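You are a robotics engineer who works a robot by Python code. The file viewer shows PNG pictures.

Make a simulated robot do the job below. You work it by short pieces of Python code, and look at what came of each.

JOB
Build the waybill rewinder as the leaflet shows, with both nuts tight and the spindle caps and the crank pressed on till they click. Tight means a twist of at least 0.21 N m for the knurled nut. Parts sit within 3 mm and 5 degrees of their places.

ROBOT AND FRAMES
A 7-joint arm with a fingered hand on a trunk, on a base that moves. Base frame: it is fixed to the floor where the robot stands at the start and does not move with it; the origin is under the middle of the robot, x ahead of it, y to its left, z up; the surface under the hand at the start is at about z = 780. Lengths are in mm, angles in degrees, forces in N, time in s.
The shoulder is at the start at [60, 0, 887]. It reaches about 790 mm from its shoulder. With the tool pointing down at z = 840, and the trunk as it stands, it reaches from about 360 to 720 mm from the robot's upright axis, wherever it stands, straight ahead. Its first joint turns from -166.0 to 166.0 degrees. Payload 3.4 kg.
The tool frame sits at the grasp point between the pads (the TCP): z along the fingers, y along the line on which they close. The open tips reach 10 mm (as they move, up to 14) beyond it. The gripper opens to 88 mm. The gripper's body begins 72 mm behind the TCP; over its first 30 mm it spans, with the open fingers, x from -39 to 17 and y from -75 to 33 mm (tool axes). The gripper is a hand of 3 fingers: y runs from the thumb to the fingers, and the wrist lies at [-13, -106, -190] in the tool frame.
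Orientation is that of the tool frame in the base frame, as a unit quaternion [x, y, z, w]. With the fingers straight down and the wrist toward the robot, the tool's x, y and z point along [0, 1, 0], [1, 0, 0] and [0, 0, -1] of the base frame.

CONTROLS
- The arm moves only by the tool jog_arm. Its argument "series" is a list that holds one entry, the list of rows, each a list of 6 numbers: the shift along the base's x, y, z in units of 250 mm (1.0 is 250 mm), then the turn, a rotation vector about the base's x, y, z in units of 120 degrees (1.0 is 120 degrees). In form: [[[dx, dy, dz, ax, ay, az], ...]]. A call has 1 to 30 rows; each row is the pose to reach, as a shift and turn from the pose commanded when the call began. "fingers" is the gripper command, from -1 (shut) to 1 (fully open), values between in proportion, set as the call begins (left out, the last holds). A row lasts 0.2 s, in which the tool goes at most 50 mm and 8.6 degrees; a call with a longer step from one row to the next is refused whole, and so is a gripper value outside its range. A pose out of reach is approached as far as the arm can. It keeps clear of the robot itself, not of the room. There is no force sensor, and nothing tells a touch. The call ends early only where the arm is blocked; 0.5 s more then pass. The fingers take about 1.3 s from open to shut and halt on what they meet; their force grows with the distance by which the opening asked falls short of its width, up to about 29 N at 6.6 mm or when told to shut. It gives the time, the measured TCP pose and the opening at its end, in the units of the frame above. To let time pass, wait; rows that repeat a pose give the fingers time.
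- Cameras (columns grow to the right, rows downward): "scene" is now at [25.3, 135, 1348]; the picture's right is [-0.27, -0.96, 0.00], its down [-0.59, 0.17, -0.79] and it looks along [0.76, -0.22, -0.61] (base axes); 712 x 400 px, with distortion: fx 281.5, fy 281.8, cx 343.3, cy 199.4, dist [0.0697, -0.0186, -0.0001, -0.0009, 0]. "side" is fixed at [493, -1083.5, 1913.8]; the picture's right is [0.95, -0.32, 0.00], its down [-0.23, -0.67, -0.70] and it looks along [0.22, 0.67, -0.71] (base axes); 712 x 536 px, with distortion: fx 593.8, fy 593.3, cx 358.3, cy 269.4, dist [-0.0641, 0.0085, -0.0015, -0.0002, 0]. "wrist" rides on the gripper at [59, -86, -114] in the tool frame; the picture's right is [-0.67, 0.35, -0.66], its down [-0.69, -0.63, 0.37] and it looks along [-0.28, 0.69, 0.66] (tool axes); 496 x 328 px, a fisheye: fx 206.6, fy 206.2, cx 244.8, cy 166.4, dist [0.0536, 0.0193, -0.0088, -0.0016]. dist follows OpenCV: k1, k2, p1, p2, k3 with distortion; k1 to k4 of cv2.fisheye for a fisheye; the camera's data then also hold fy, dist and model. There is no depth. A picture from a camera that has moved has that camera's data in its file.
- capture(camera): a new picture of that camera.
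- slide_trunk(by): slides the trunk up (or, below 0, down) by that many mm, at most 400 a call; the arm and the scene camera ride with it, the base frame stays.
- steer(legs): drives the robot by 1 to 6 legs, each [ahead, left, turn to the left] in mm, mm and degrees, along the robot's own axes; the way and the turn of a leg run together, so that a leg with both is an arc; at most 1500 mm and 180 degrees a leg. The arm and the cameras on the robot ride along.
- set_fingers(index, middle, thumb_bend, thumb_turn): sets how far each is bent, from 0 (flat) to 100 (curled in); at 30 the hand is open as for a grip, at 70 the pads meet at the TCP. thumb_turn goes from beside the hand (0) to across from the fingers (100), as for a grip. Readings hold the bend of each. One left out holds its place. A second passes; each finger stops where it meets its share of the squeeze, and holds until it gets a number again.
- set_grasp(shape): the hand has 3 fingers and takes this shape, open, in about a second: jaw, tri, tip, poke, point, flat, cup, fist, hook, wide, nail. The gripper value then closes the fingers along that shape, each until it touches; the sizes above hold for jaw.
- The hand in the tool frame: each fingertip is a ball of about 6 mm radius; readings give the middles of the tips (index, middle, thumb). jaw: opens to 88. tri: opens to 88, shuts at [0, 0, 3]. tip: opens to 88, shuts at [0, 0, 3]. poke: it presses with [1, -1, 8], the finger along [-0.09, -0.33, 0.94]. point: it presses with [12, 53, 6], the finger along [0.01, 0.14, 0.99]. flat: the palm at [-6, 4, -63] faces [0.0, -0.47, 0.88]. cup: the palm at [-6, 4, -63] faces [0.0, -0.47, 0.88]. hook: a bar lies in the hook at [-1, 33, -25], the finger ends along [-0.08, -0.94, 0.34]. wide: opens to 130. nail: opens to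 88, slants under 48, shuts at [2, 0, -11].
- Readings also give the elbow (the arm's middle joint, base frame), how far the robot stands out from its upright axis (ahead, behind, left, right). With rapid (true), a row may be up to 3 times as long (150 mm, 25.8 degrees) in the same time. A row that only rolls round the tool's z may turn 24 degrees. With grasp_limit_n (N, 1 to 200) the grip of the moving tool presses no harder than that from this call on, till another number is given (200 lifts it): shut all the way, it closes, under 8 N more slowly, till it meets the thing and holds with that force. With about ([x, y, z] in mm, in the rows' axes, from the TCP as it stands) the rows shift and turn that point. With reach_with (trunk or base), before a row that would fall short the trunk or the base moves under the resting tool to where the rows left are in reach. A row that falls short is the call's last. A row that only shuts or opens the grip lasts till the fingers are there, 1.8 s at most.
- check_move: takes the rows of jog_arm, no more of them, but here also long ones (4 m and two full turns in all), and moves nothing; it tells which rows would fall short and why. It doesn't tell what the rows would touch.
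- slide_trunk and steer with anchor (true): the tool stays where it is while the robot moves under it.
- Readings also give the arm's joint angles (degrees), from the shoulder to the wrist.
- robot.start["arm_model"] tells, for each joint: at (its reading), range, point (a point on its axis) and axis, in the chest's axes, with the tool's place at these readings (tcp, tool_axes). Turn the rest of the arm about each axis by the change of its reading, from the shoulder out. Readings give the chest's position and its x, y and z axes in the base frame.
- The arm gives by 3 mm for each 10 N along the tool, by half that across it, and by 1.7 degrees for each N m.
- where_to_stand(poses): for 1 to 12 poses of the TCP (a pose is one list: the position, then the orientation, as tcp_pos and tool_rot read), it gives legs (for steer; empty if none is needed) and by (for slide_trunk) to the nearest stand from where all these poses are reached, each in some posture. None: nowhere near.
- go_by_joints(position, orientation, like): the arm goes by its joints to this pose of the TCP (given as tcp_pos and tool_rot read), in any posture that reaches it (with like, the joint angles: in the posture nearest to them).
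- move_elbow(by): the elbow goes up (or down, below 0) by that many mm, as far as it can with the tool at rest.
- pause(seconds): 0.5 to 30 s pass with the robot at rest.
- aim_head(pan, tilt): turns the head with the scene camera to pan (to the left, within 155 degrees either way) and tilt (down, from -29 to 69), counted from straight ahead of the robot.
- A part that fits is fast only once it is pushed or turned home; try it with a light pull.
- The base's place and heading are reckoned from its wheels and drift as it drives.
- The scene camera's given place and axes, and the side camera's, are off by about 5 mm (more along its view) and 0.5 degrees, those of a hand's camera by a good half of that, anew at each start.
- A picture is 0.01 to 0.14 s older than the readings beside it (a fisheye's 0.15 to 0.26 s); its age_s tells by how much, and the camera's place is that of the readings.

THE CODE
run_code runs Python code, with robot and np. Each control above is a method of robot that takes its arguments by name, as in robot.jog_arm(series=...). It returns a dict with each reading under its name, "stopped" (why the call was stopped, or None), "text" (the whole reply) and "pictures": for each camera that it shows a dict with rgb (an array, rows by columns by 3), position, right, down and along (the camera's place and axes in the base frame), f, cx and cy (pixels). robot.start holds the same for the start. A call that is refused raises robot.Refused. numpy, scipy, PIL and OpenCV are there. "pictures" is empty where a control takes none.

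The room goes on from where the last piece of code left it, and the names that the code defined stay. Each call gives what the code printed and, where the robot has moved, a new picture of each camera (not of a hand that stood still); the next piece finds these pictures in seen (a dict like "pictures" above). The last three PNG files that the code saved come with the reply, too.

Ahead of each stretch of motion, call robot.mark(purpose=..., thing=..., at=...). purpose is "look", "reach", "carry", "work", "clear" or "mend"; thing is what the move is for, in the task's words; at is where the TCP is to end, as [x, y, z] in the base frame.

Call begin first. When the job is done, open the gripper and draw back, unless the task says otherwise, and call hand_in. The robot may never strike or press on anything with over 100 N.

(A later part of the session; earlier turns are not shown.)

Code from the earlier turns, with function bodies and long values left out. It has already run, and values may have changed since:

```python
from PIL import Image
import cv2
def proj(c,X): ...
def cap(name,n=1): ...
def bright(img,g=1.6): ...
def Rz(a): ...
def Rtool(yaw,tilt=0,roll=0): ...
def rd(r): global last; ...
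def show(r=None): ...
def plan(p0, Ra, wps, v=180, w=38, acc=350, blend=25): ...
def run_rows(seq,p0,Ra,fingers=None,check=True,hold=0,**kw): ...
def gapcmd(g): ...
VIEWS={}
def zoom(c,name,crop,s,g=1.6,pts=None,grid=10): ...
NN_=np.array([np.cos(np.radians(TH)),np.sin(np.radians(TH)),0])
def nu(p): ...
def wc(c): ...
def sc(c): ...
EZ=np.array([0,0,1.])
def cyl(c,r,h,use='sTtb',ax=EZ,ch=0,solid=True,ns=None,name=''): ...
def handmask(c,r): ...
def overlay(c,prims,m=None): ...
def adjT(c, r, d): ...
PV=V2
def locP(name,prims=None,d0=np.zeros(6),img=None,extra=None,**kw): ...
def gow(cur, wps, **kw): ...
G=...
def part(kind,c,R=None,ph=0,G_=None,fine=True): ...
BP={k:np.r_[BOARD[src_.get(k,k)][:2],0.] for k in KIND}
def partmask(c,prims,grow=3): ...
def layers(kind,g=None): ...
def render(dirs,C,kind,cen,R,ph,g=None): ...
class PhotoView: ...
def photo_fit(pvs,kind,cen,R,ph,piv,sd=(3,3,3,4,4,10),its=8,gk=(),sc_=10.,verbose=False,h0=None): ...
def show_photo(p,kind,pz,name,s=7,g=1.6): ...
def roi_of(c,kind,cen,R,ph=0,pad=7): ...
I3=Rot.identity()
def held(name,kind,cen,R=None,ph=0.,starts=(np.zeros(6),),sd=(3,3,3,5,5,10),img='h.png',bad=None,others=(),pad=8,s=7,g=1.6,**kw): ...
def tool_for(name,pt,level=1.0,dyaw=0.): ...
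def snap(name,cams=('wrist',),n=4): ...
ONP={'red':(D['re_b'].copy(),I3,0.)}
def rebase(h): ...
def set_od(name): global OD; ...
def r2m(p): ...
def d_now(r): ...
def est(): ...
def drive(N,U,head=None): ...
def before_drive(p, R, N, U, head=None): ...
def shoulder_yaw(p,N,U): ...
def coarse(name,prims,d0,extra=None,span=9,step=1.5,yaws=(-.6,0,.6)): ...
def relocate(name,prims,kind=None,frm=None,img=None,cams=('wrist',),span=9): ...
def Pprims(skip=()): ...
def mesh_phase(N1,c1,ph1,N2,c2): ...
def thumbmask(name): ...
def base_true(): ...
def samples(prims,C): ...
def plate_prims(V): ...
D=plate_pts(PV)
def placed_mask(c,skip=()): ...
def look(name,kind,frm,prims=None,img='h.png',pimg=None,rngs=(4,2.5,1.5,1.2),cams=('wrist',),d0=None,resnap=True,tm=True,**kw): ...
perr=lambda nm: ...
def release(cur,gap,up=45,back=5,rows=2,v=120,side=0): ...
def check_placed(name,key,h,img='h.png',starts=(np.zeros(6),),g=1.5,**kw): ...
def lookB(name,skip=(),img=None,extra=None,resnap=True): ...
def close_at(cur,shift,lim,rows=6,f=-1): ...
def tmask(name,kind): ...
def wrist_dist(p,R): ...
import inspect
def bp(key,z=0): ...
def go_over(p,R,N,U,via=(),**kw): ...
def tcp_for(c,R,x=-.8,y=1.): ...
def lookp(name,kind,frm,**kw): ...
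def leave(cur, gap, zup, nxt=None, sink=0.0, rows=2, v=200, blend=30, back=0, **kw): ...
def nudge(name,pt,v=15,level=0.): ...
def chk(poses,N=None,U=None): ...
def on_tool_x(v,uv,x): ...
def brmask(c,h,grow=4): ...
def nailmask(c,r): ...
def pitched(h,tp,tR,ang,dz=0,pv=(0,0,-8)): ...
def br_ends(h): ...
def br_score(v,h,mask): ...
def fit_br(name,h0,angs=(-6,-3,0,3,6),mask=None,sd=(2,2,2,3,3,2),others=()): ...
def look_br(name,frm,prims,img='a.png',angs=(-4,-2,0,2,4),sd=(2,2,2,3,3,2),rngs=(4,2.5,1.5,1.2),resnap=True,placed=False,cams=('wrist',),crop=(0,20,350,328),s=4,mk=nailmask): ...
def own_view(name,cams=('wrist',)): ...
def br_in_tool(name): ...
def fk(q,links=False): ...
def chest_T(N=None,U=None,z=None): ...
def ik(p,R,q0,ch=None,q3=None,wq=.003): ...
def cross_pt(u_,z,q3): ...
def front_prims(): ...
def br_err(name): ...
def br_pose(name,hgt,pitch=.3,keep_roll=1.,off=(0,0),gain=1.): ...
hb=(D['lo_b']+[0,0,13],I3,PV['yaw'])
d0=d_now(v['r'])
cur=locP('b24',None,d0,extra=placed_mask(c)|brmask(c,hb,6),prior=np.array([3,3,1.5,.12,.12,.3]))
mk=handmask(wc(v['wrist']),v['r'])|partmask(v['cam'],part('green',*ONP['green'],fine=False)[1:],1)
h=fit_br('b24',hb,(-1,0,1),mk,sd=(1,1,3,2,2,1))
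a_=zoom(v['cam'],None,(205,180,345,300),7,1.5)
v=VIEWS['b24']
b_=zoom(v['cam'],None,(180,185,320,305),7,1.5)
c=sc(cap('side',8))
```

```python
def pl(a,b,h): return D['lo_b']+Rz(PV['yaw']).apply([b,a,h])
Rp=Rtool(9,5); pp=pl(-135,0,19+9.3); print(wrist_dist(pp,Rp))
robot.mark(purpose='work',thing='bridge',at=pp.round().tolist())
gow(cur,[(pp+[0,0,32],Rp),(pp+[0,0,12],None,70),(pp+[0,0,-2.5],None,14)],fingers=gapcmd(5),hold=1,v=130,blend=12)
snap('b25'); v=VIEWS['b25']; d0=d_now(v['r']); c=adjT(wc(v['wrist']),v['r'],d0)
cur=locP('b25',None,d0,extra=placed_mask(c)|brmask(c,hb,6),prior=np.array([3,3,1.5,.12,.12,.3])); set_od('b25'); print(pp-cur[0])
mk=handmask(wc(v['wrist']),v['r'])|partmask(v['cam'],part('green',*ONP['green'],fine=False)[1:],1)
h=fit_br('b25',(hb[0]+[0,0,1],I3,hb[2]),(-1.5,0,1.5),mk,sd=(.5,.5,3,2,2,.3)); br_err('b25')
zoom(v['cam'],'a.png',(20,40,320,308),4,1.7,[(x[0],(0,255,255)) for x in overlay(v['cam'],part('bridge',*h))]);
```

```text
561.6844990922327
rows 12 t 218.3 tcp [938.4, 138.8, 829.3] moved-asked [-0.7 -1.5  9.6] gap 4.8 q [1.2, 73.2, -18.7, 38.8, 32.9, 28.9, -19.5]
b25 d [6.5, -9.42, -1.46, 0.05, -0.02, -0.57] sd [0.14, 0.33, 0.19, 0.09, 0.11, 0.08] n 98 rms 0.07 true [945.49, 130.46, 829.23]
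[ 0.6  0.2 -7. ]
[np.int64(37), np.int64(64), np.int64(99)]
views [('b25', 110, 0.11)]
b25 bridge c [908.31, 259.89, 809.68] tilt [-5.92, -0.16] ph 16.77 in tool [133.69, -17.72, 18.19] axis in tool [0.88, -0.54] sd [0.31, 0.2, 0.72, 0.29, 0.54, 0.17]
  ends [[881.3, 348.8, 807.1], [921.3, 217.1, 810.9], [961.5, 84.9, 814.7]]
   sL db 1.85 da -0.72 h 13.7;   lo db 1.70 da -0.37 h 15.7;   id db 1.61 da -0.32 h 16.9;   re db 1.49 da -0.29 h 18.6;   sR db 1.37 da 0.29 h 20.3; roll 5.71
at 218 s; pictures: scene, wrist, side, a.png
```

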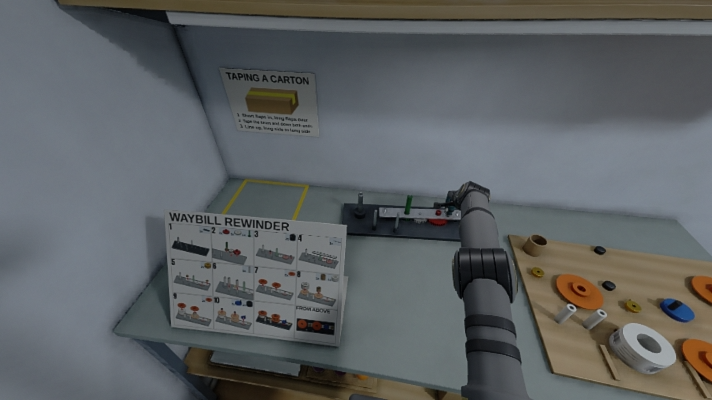

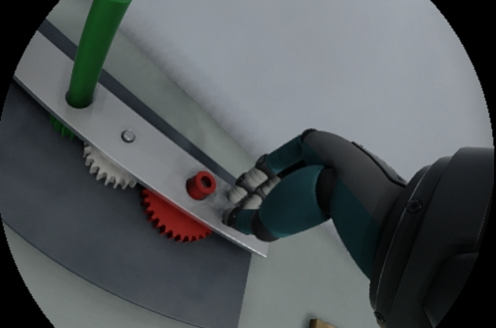

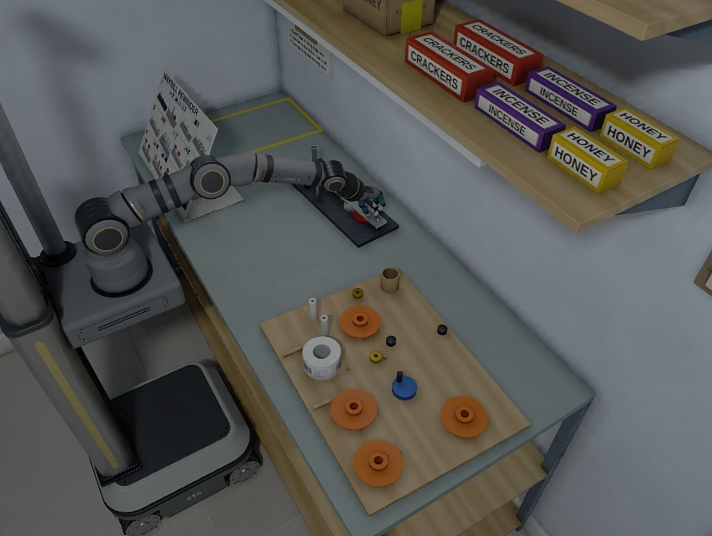

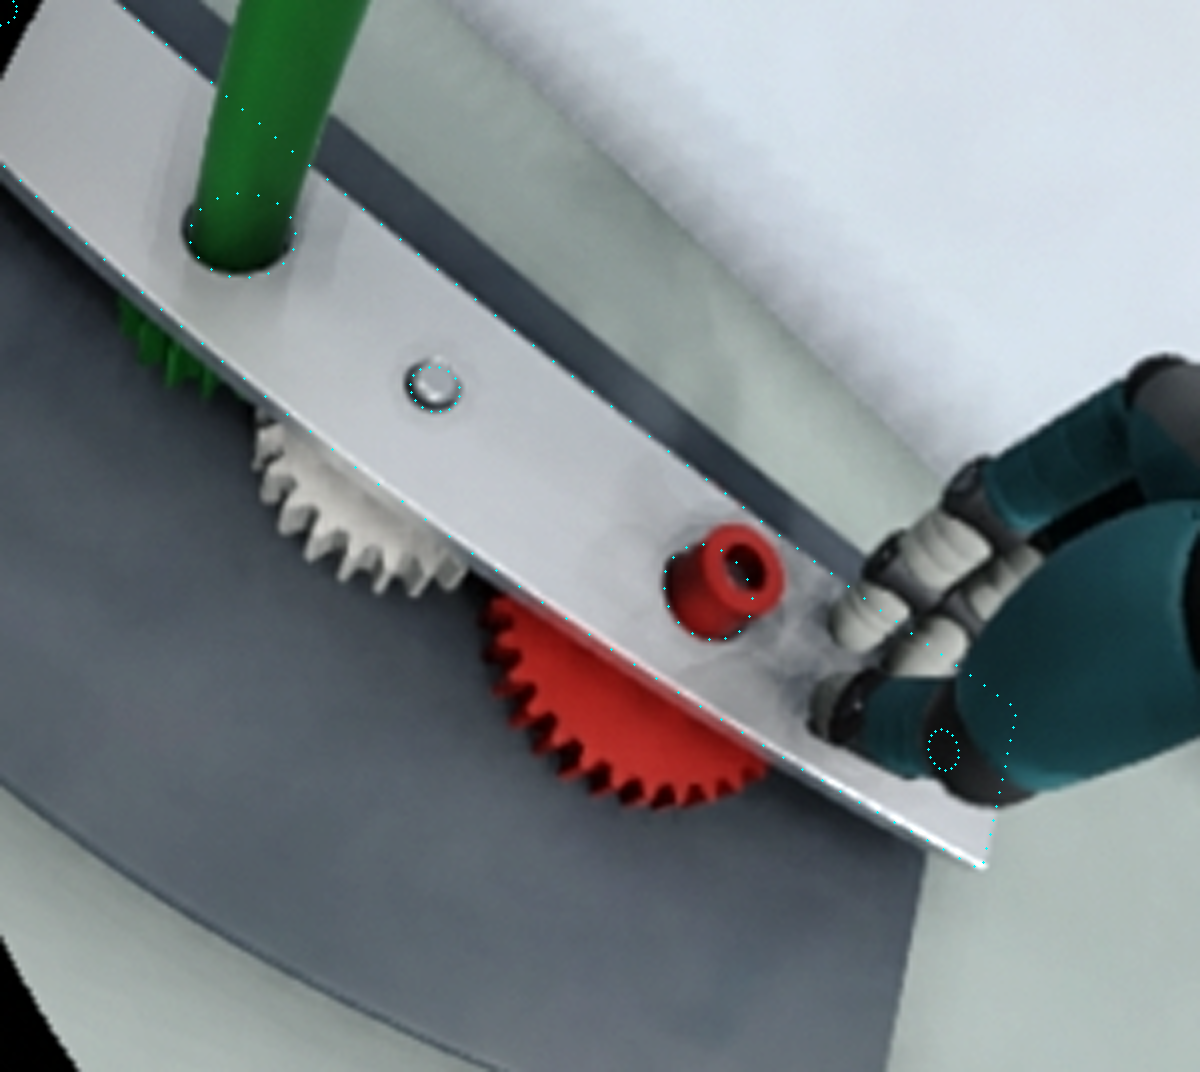

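```python
ims=[]
for nm,k in (('t4','sR'),('t5','sR'),('s4','sL'),('b16','sR'),('b17','sL'),('s8','sR')):
    v=VIEWS[nm]; c=v['cam']; b=D[k+'_b']; dv=b-c['position']; dv[2]=0; dv/=np.linalg.norm(dv); sd_=np.cross(EZ,dv)
    hh,ss=np.meshgrid(np.arange(45,-8,-.07),np.arange(-11,11,.07),indexing='ij')
    X=b+hh[...,None]*EZ+ss[...,None]*sd_-dv*np.sqrt(np.clip(16-ss**2,0,99))[...,None]
    uv=proj(c,X.reshape(-1,3)).reshape(*hh.shape,2).astype(np.float32); im=cv2.remap(bright(c['rgb'],2.2),uv[...,0],uv[...,1],cv2.INTER_CUBIC)
    for z in range(0,45,5): y=int((45-z)/.07); cv2.line(im,(0,y),(25,y),(255,255,0),1); cv2.putText(im,str(z),(28,y+4),0,.45,(255,255,0),1)
    for s_ in(-4,4): x=int((s_+11)/.07); im[::12,x]=(255,0,0)
    ims.append(im)
Image.fromarray(np.hstack(ims[:3])).save('a.png'); Image.fromarray(np.hstack(ims[3:])).save('b.png')
```

```text
at 218 s; pictures: a.png, b.png
```

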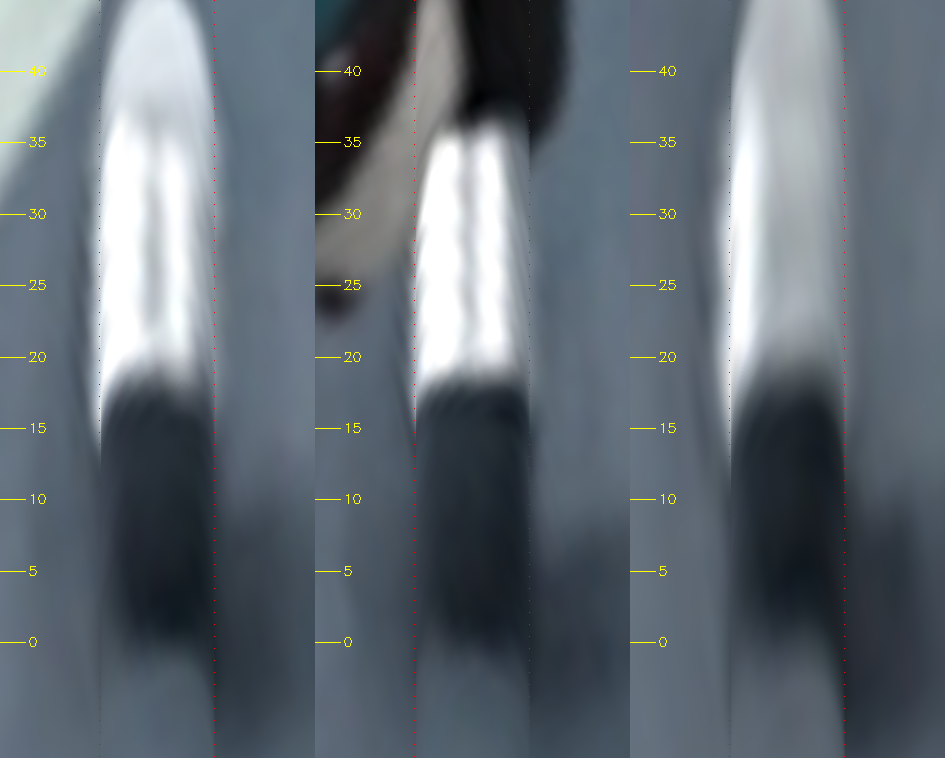

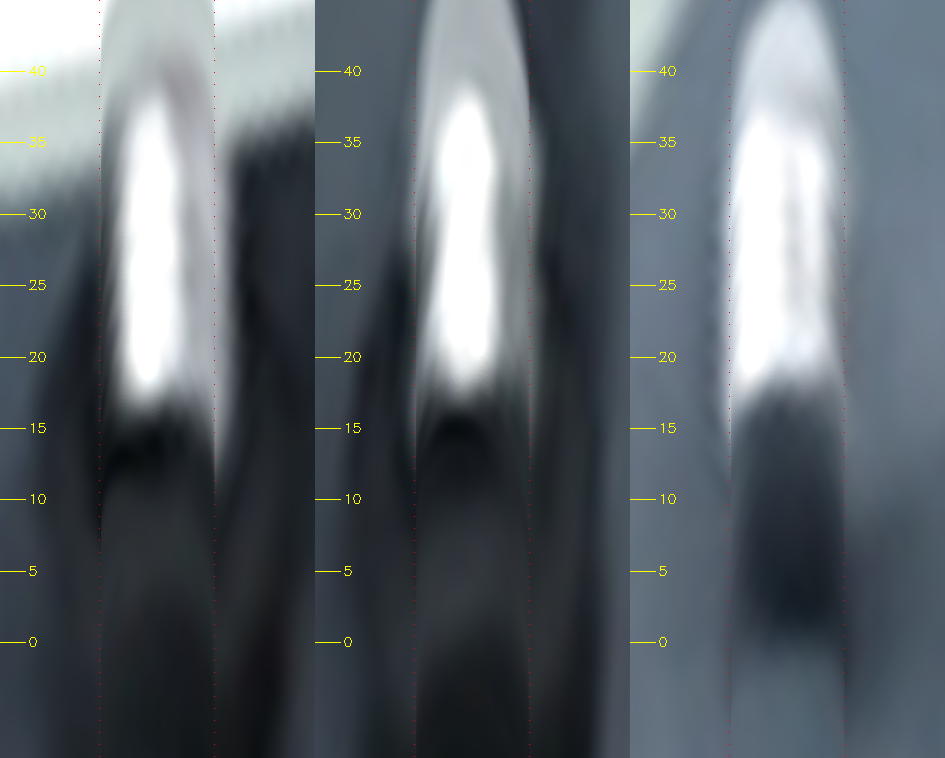

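```python
Pq=Rz(PV['yaw']); o=np.zeros(3)
pts=[Pq.apply([b,a,z]) for a,b,z in [(0,0,3),(0,0,6),(-1.3,0,6),(-2.6,0,6),(-2.2,-1.6,6),(-.5,-2.6,6),(1,-1.5,6),(-.5,1.5,6),(-2,1.8,6),(-1,0,6),(0,0,6)]]
r=rd(robot.jog_arm(series=[[[float(x) for x in p/250]+[0.,0.,0.] for p in pts]])); show()
snap('b26'); v=VIEWS['b26']; d0=d_now(v['r']); c=adjT(wc(v['wrist']),v['r'],d0)
cur=locP('b26',None,d0,extra=placed_mask(c)|brmask(c,hb,6),prior=np.array([3,3,1.5,.12,.12,.3])); set_od('b26'); print(pp-cur[0])
mk=handmask(wc(v['wrist']),v['r'])|partmask(v['cam'],part('green',*ONP['green'],fine=False)[1:],1)
h=fit_br('b26',(hb[0]+[0,0,1],I3,hb[2]),(-1.5,0,1.5),mk,sd=(.5,.5,3,2,2,.3)); br_err('b26')
zoom(v['cam'],'a.png',(20,40,320,308),4,1.7,[(x[0],(0,255,255)) for x in overlay(v['cam'],part('bridge',*h))]);
```

```text
t 221.0 tcp [939.6, 140.5, 827.7] rot [0.643, 0.764, 0.033, 0.028] gap 5.4 bend [67.0, 68.0, 67.0, 100.0] 
  q [1.1, 72.9, -18.5, 39.4, 32.7, 28.7, -19.6] base [206.3, 34.6, 13.2] chest [205.4, 37.7, 1038.3] stopped None
b26 d [7.97, -9.38, -0.07, 0.1, -0.02, -0.57] sd [0.15, 0.35, 0.19, 0.09, 0.12, 0.08] n 95 rms 0.08 true [946.25, 129.78, 827.09]
[-0.1  0.9 -4.8]
[np.int64(95), np.int64(96), np.int64(96)]
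views [('b26', 103, 0.1)]
b26 bridge c [906.35, 260.29, 809.2] tilt [-0.18, 0.13] ph 16.77 in tool [135.2, -20.07, 16.19] axis in tool [0.16, 4.9] sd [0.23, 0.21, 0.47, 0.22, 0.36, 0.15]
  ends [[879.5, 349.3, 808.9], [919.3, 217.5, 809.3], [959.2, 85.1, 809.8]]
   sL db 0.28 da 0.27 h 15.0;   lo db -0.06 da 0.59 h 15.3;   id db -0.26 da 0.62 h 15.4;   re db -0.53 da 0.63 h 15.6;   sR db -0.81 da 1.19 h 15.8; roll 0.13
at 221 s; pictures: scene, wrist, side, a.png
```

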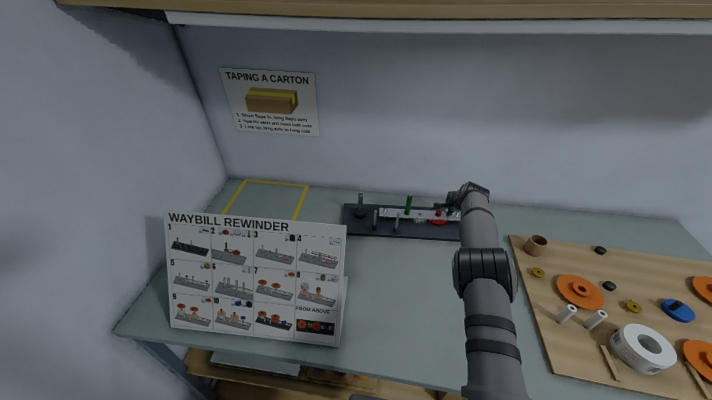

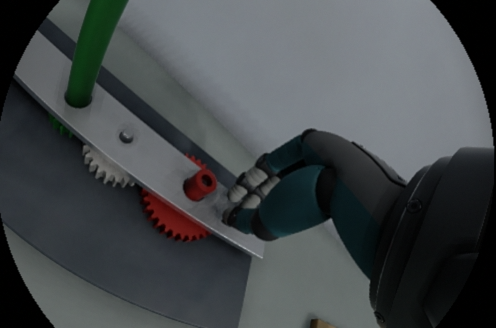

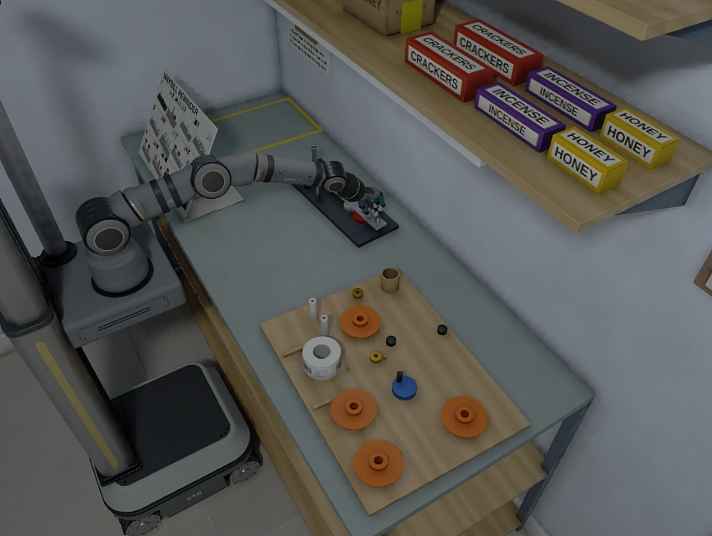

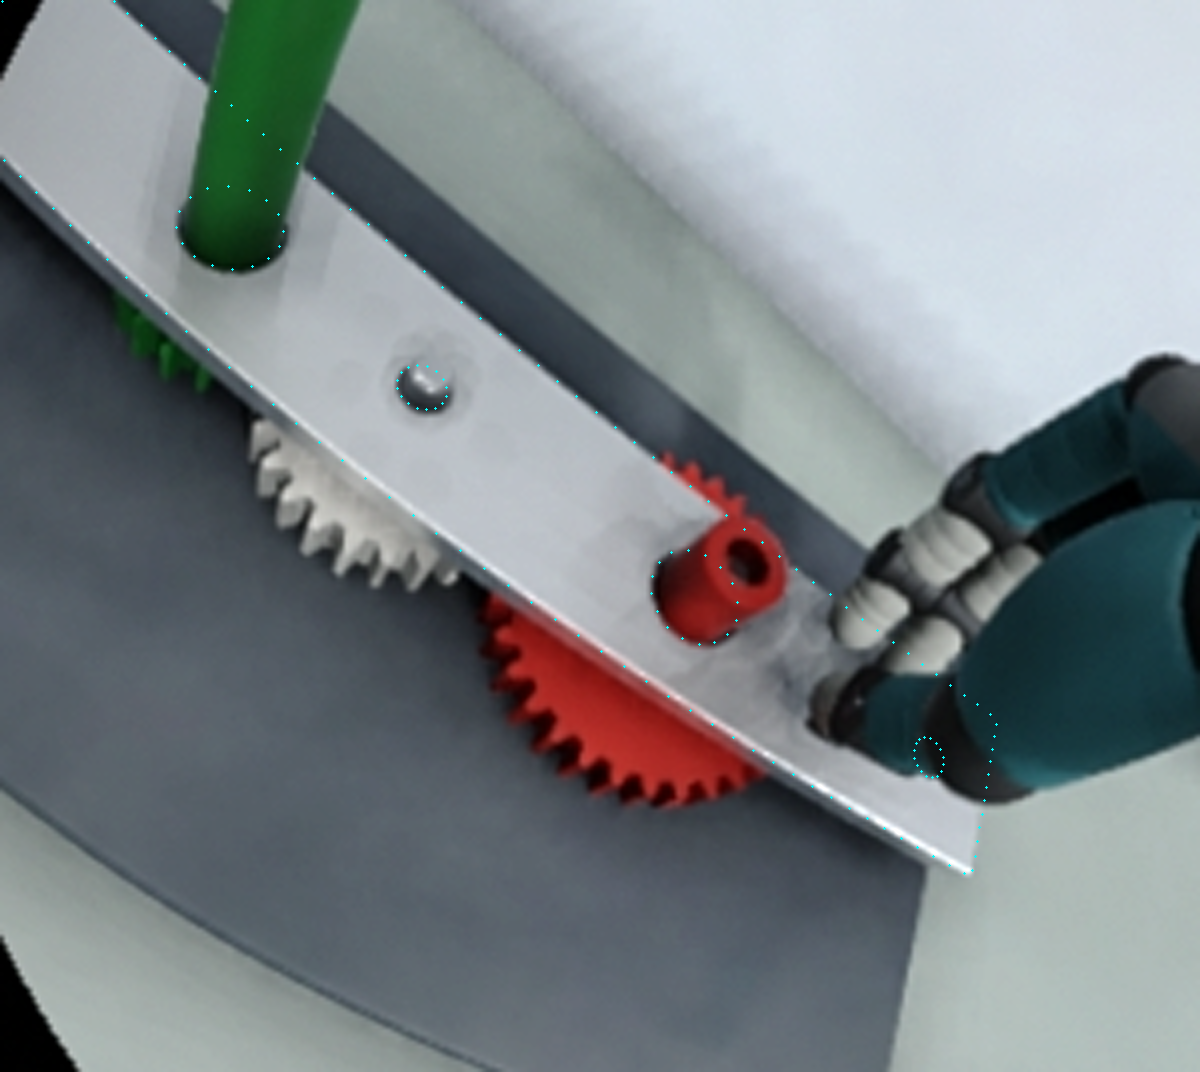

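```python
HB=(D['lo_b']+[0,0,14.9],I3,PV['yaw'])
import gc
ims=[]
for nm,k in (('s2','nut2'),('s3','nut2'),('b1','nut1'),('b8','nut1')):
    v=VIEWS[nm]; uv=proj(v['cam'],bp(k,9)[None])[0]; x0,y0=int(uv[0])-28,int(uv[1])-28; x0=max(x0,0)
    ims.append(zoom(v['cam'],None,(x0,y0,x0+56,y0+56),10,1.15))
Image.fromarray(np.vstack([np.hstack(ims[:2]),np.hstack(ims[2:])])).save('a.png')
```

```text
at 221 s; pictures: a.png
```

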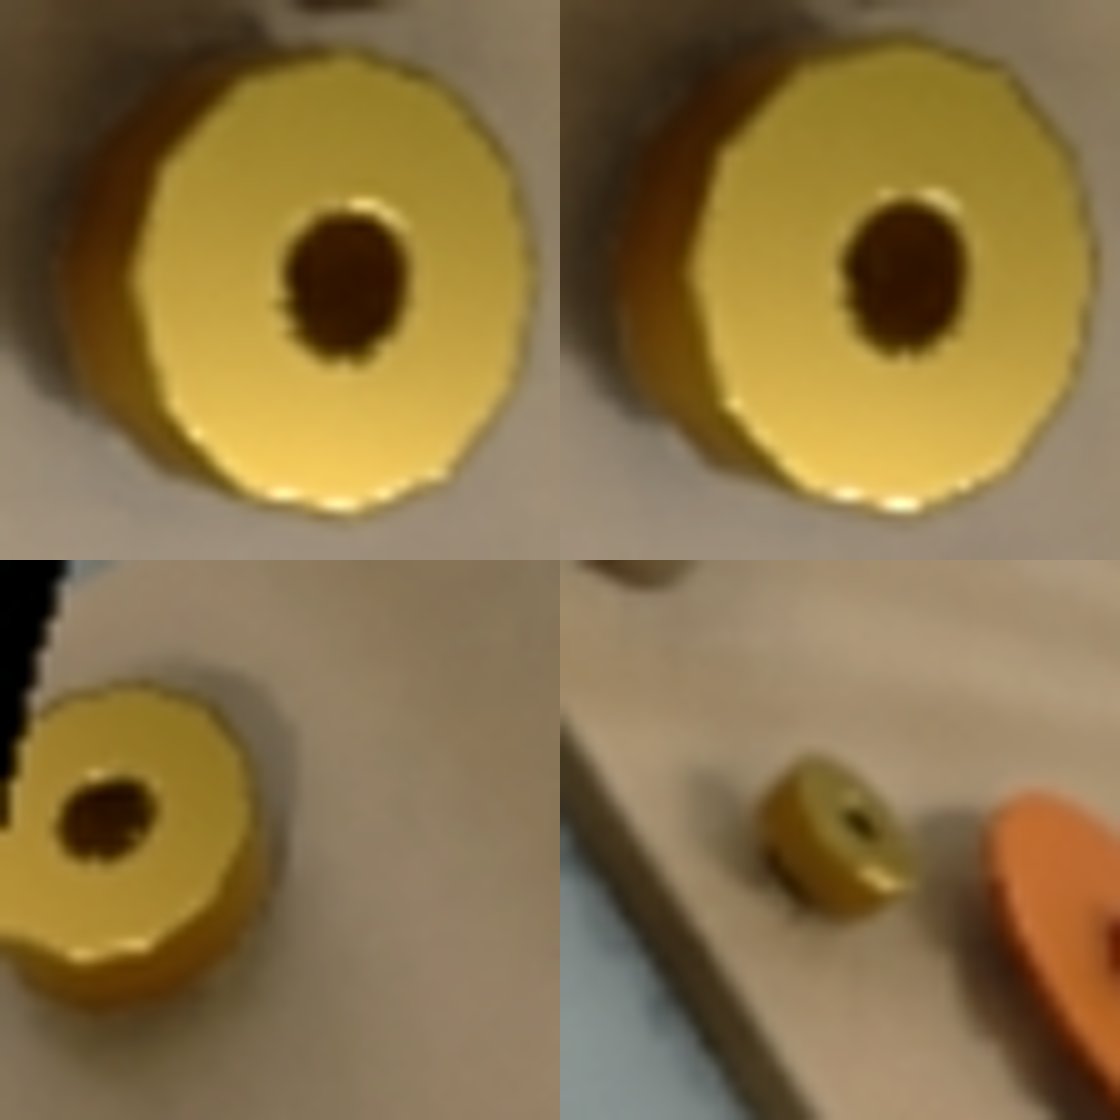

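```python
_layers0=layers
G.update(nut_R=14.0,nut_b=4.0,nut_r0=7.)
def layers(kind,g=None):
    g=g or G
    if kind=='nut': return [(0,g['nut_h0'],g['nut_r0'],0),(g['nut_h0'],g['nut_h'],('p',12,g['nut_R']),g['nut_b'])]
    return _layers0(kind,g)
_render0=render
def render(dirs,C,kind,cen,R,ph,g=None):
    if kind!='nut': return _render0(dirs,C,kind,cen,R,ph,g)
    g=g or G; M=R.as_matrix(); o=((C-cen)@M).astype(np.float32); d=dirs@M.astype(np.float32)
    sx=d[:,0]/np.minimum(d[:,2],-1e-3); sy=d[:,1]/np.minimum(d[:,2],-1e-3); z0,z1=g['nut_h0'],g['nut_h']
    x1=o[0]+sx*(z1-o[2]); y1=o[1]+sy*(z1-o[2]); dx=sx*(z0-z1); dy=sy*(z0-z1); an=np.radians(ph+15+30*np.arange(12)); cs,sn=np.cos(an).astype(np.float32),np.sin(an).astype(np.float32)
    A=x1[:,None]*cs+y1[:,None]*sn-np.float32(g['nut_R']*np.cos(np.radians(15))); B=dx[:,None]*cs+dy[:,None]*sn; B=np.where(np.abs(B)<1e-6,1e-6,B); t=-A/B
    lo=np.maximum(np.where(B<0,t,-9).max(1),0); hi=np.minimum(np.where(B>0,t,9).min(1),1); top=A.max(1)<0; lab=np.zeros(len(d),np.int8)
    xn=x1+dx; yn=y1+dy; ex=-sx*z0; ey=-sy*z0; t_=np.clip(-(xn*ex+yn*ey)/(ex*ex+ey*ey+1e-9),0,1); lab[np.hypot(xn+t_*ex,yn+t_*ey)<g['nut_r0']]=2
    lab[lo<hi]=4; lab[top]=5; lab[np.hypot(x1,y1)<g['nut_b']]=3; return lab
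pvs=[PhotoView(VIEWS[n]['cam'],roi_of(VIEWS[n]['cam'],'nut',bp('nut2'),I3,0,8),None) for n in('s2','s3','s1')]
rs=[photo_fit(pvs,'nut',bp('nut2'),I3,p0_,bp('nut2'),sd=(2,2,.01,.01,.01,15),gk=('nut_R','nut_h','nut_h0','nut_b'),its=8) for p0_ in (0,10,20)]
for r_ in rs: print(round(r_[1]),np.round(r_[0][0],2),round(r_[0][2],1),{k:round(r_[0][3][k],2) for k in('nut_R','nut_h','nut_h0','nut_b')},np.round(r_[2],2))
b_=min(rs,key=lambda r:r[1]); show_photo(pvs[1],'nut',b_[0],'a.png',8,1.2)
```

```text
941 [ 793.9 -325.4  793.1] 4.0 {'nut_R': np.float64(13.98), 'nut_h': np.float64(15.47), 'nut_h0': np.float64(3.37), 'nut_b': np.float64(4.38)} [0.  0.1 0.  0.  0.  0.3 0.  0.1 0.3 0. ]
914 [ 794.  -326.1  793.1] 10.2 {'nut_R': np.float64(14.14), 'nut_h': np.float64(14.38), 'nut_h0': np.float64(2.76), 'nut_b': np.float64(4.41)} [0.  0.1 0.  0.  0.  0.3 0.  0.1 0.3 0. ]
919 [ 794.  -325.8  793.1] 10.2 {'nut_R': np.float64(14.04), 'nut_h': np.float64(14.8), 'nut_h0': np.float64(0.81), 'nut_b': np.float64(4.38)} [0.  0.1 0.  0.  0.  0.3 0.  0.1 0.3 0. ]
at 221 s; pictures: a.png
```

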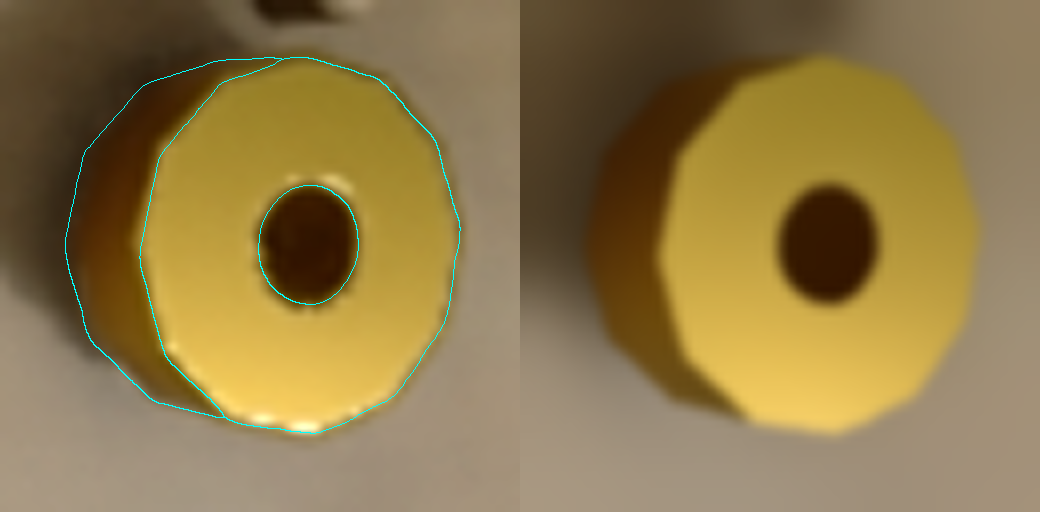

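```python
G.update(nut_R=14.05,nut_h=14.4,nut_h0=1.0,nut_b=4.35,nut_r=13.8); BP['nut2']=np.array([794.0,-325.9,10.2])
robot.mark(purpose='reach',thing='first knurled nut',at=bp('nut1',12).round().tolist())
b,hd=base_true(); Rg=Rtool(shoulder_yaw(bp('nut1'),*nu(b)[:2]),8); tg=tcp_for(bp('nut1',30),Rg,-1.5,0)
gow(cur,[(cur[0]+[0,0,40],None,120),(tg+[0,0,40],Rg),(tg,None,80)],fingers=gapcmd(37),v=220,blend=25,hold=1)
cur=lookB('n1',img='a.png'); h=held('n1','nut',bp('nut1'),sd=(2,2,.1,.1,.1,.1),bad=tmask('n1','nut'),starts=[np.r_[0,0,0,0,0,p] for p in(0,10,20)],g=1.2); print(tg-cur[0])
```

```text
rows 13 t 224.0 tcp [811.0, -114.5, 823.3] moved-asked [-0.6 -1.9 -0.4] gap 35.7 q [36.8, 44.1, 6.5, 93.6, 38.6, -3.2, -42.8]
n1 d [5.31, -9.01, 1.65, 0.09, 0.0, -0.77] sd [0.16, 0.09, 0.13, 0.04, 0.07, 0.05] n 311 rms 0.26 true [815.17, -122.74, 826.84]
costs [186, 1000185, 4000184]
n1 nut cost 186 c [818.61, -125.01, 793.19] lean [-0.03, 0.02] ph 0.0 | in tool [-1.18, -0.77, 33.87] axis [0.14, 7.97] sd [0.12, 0.12, 0.1, 0.1, 0.1, 0.0]
[ 3.1 -0.6 -3.7]
at 224 s; pictures: scene, wrist, side, a.png, h.png
```

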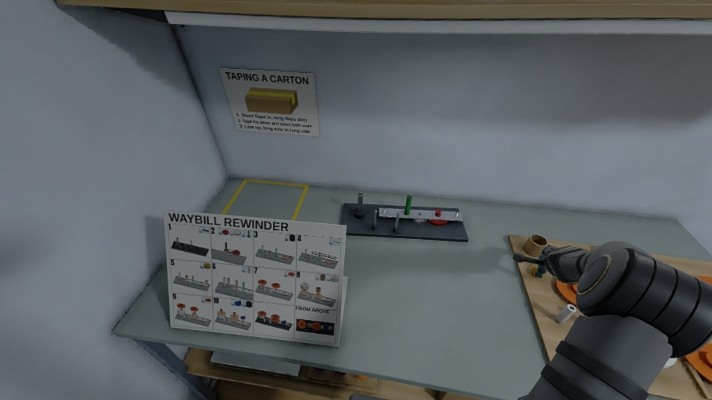

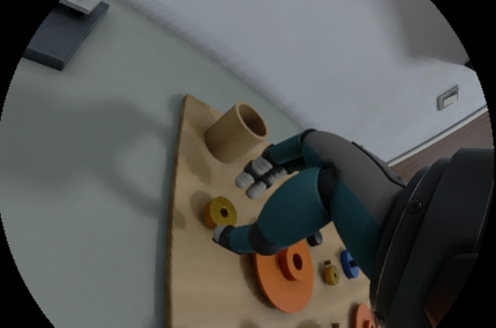

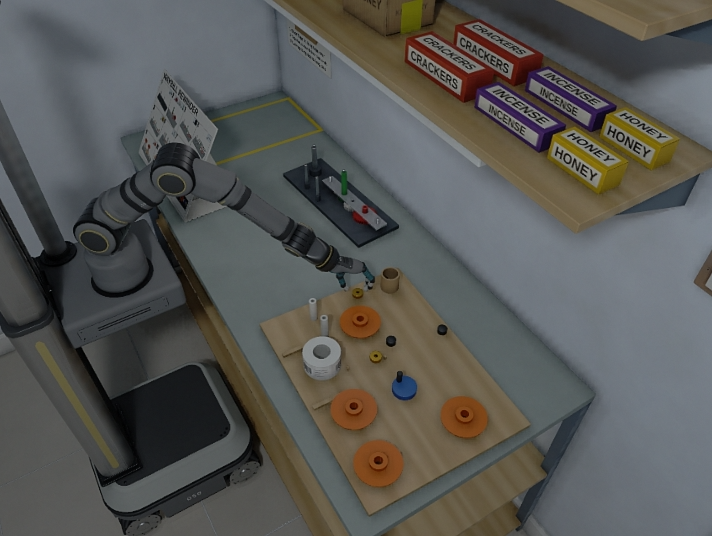

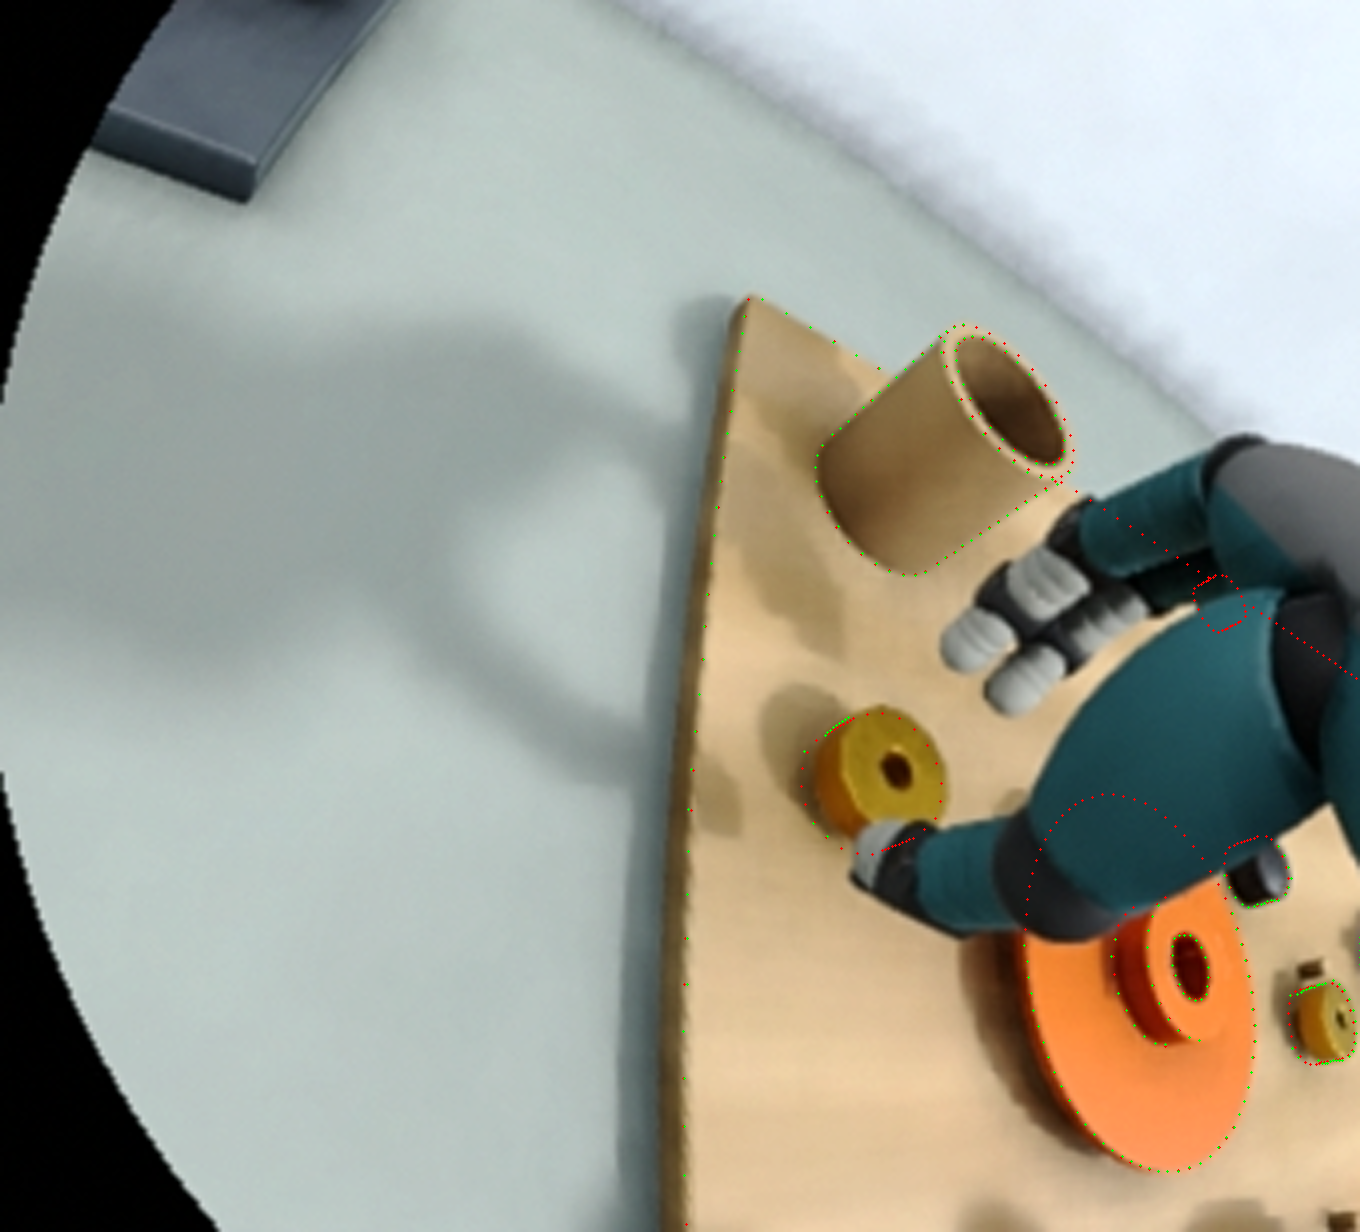

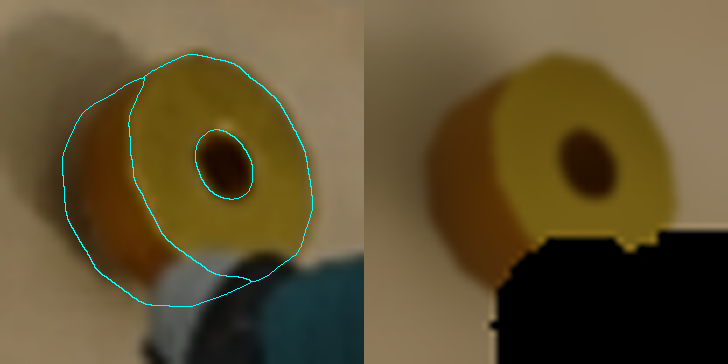

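```python
src=inspect.getsource(held).replace("if kind not in('red','white','green')","if kind not in('red','white','green','nut','crank')"); exec(src)
G.update(nut_h0=5.5,nut_h=15.5)
pv1=[PhotoView(VIEWS[n]['cam'],roi_of(VIEWS[n]['cam'],'nut',bp('nut1'),I3,0,8),tmask(n,'nut') if n=='n1' else handmask(wc(VIEWS[n]['wrist']),VIEWS[n]['r'])) for n in('n1','b1')]
for pv_,k,phs in((pv1,'nut1',(0,10,20)),(pvs,'nut2',(10,))):
  rs=[photo_fit(pv_,'nut',bp(k),I3,p0_,bp(k),sd=(2,2,.01,.01,.01,15),gk=('nut_R','nut_h','nut_h0'),its=8) for p0_ in phs]
  for r_ in rs: print(k,round(r_[1]),np.round(r_[0][0],2),round(r_[0][2],1),{k:round(float(r_[0][3][k]),2) for k in('nut_R','nut_h','nut_h0')})
  if k=='nut1': b_=min(rs,key=lambda r:r[1]); show_photo(pv1[0],'nut',b_[0],'a.png',8,1.6)
v=VIEWS['n1']; uv=proj(v['cam'],bp('nut2',8)[None])[0]; x0,y0=int(uv[0])-16,int(uv[1])-18; zoom(v['cam'],'b.png',(x0,y0,x0+32,y0+36),22,1.8,overlay(v['cam'],part('nut',bp('nut2'))+[cyl(bp('nut2'),7,5,'sb')]));
```

```text
nut1 314 [ 818.3 -125.1  793.1] -4.3 {'nut_R': 14.64, 'nut_h': 14.67, 'nut_h0': 3.34}
nut1 316 [ 818.2 -125.1  793.1] 0.6 {'nut_R': 14.66, 'nut_h': 14.82, 'nut_h0': 1.99}
nut1 308 [ 818.2 -125.   793.1] 24.9 {'nut_R': 14.65, 'nut_h': 14.69, 'nut_h0': 1.82}
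nut2 921 [ 794.  -325.8  793.1] 8.6 {'nut_R': 14.08, 'nut_h': 14.93, 'nut_h0': 4.11}
at 224 s; pictures: a.png, b.png
```

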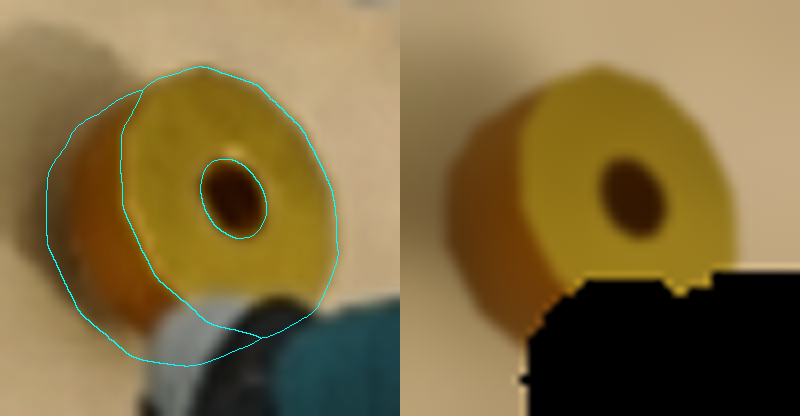

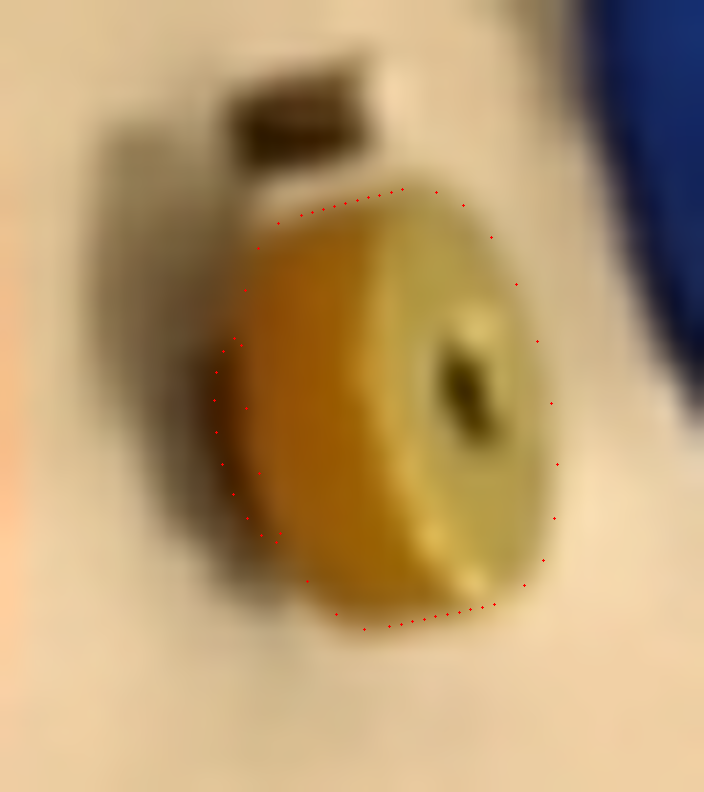

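```python
G.update(nut_R=14.25,nut_h=15.0,nut_h0=5.4,nut_b=4.35); BP['nut1']=np.array([818.3,-125.05,25.5])
def grasp_pose(c,R,o): return np.array(c)-R.apply(o)
tg=grasp_pose(bp('nut1',10.0),Rg,[-1.5,-.5,3])
gow(cur,[(tg+[0,0,10],Rg),(tg,None,30)],v=70,hold=1,blend=4)
cur=lookB('n2',skip=('nut1',)); h=held('n2','nut',bp('nut1'),I3,25.5,sd=(2,2,.1,.1,.1,8),bad=tmask('n2','nut'),g=1.4); print(tg-cur[0],last['fingertips'])
```

```text
rows 4 t 225.2 tcp [814.2, -115.1, 804.9] moved-asked [-0.5  0.3  2.3] gap 35.7 q [37.8, 47.8, 7.8, 91.2, 37.3, -4.2, -43.2]
n2 d [5.36, -8.06, -0.34, 0.03, -0.06, -0.77] sd [0.18, 0.1, 0.11, 0.05, 0.07, 0.07] n 289 rms 0.26 true [819.78, -123.05, 805.58]
n2 nut cost 315 c [817.86, -124.55, 793.13] lean [-0.02, 0.02] ph 22.33 | in tool [-1.97, -3.03, 12.15] axis [-0.15, 7.64] sd [0.14, 0.12, 0.09, 0.1, 0.1, 1.56]
[-1.  -0.6  0.6] [[5.7, 24.0, 3.4], [-9.1, 24.6, 2.7], [-0.4, -24.7, 2.5]]
at 225 s; pictures: scene, wrist, side, h.png
```

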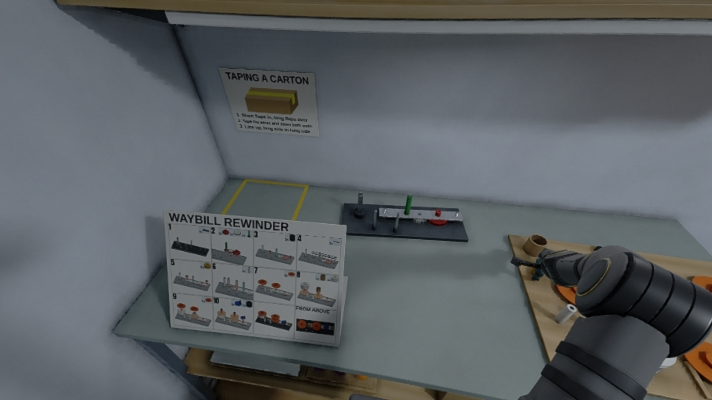

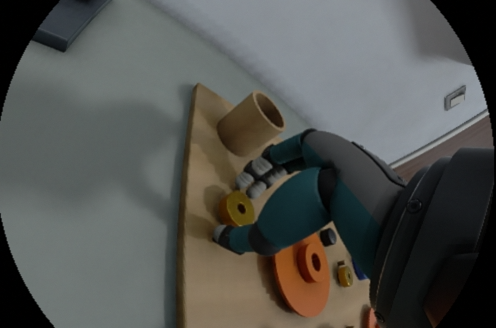

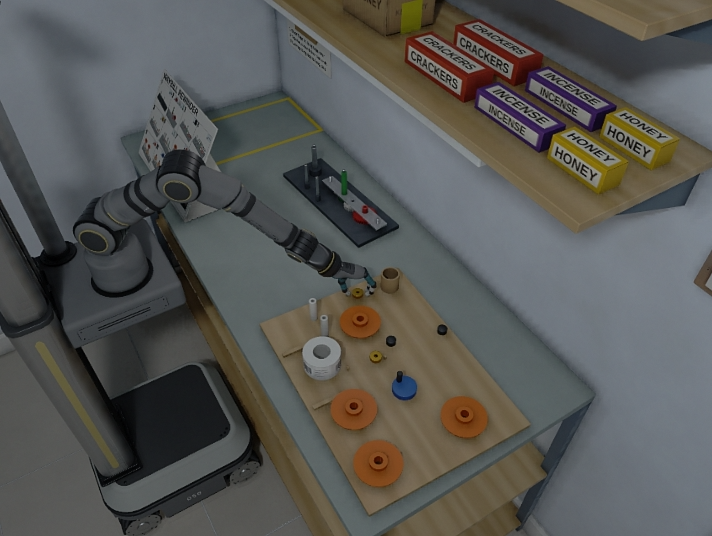

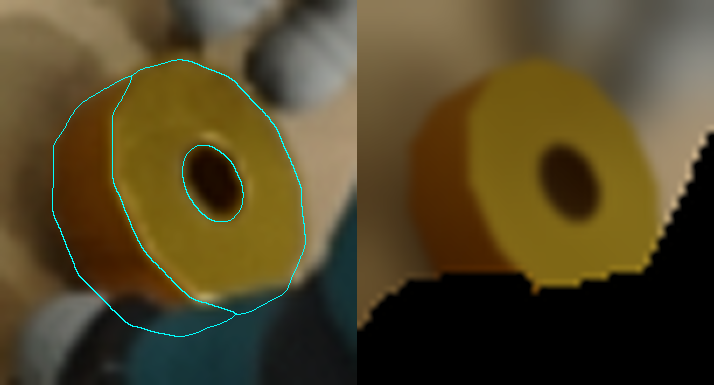

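```python
tg=grasp_pose(h[0]+[0,0,9.5],cur[1],[-1.5,-.5,3]); print(tg-cur[0])
close_at(cur,tg-cur[0],12)
cur=lookB('n3',skip=('nut1',)); h=held('n3','nut',*h,sd=(2,2,.5,3,3,5),bad=tmask('n3','nut'),g=1.4)
```

```text
[-1.4 -0.1  0.1]
t 226.8 gap 20.3 tips [[5.3, 13.1, 3.1], [-9.6, 14.5, 3.4], [0.4, -19.7, 2.8]] None
n3 d [6.74, -7.8, 0.37, 0.09, -0.12, -0.72] sd [0.18, 0.1, 0.11, 0.05, 0.07, 0.07] n 275 rms 0.23 true [817.85, -123.52, 804.89]
n3 nut cost 306 c [815.53, -125.56, 792.81] lean [-0.11, 2.07] ph 26.04 | in tool [-2.63, -3.18, 11.78] axis [1.83, 6.8] sd [0.22, 0.23, 0.24, 0.62, 0.73, 2.22]
at 227 s; pictures: scene, wrist, side, h.png
```

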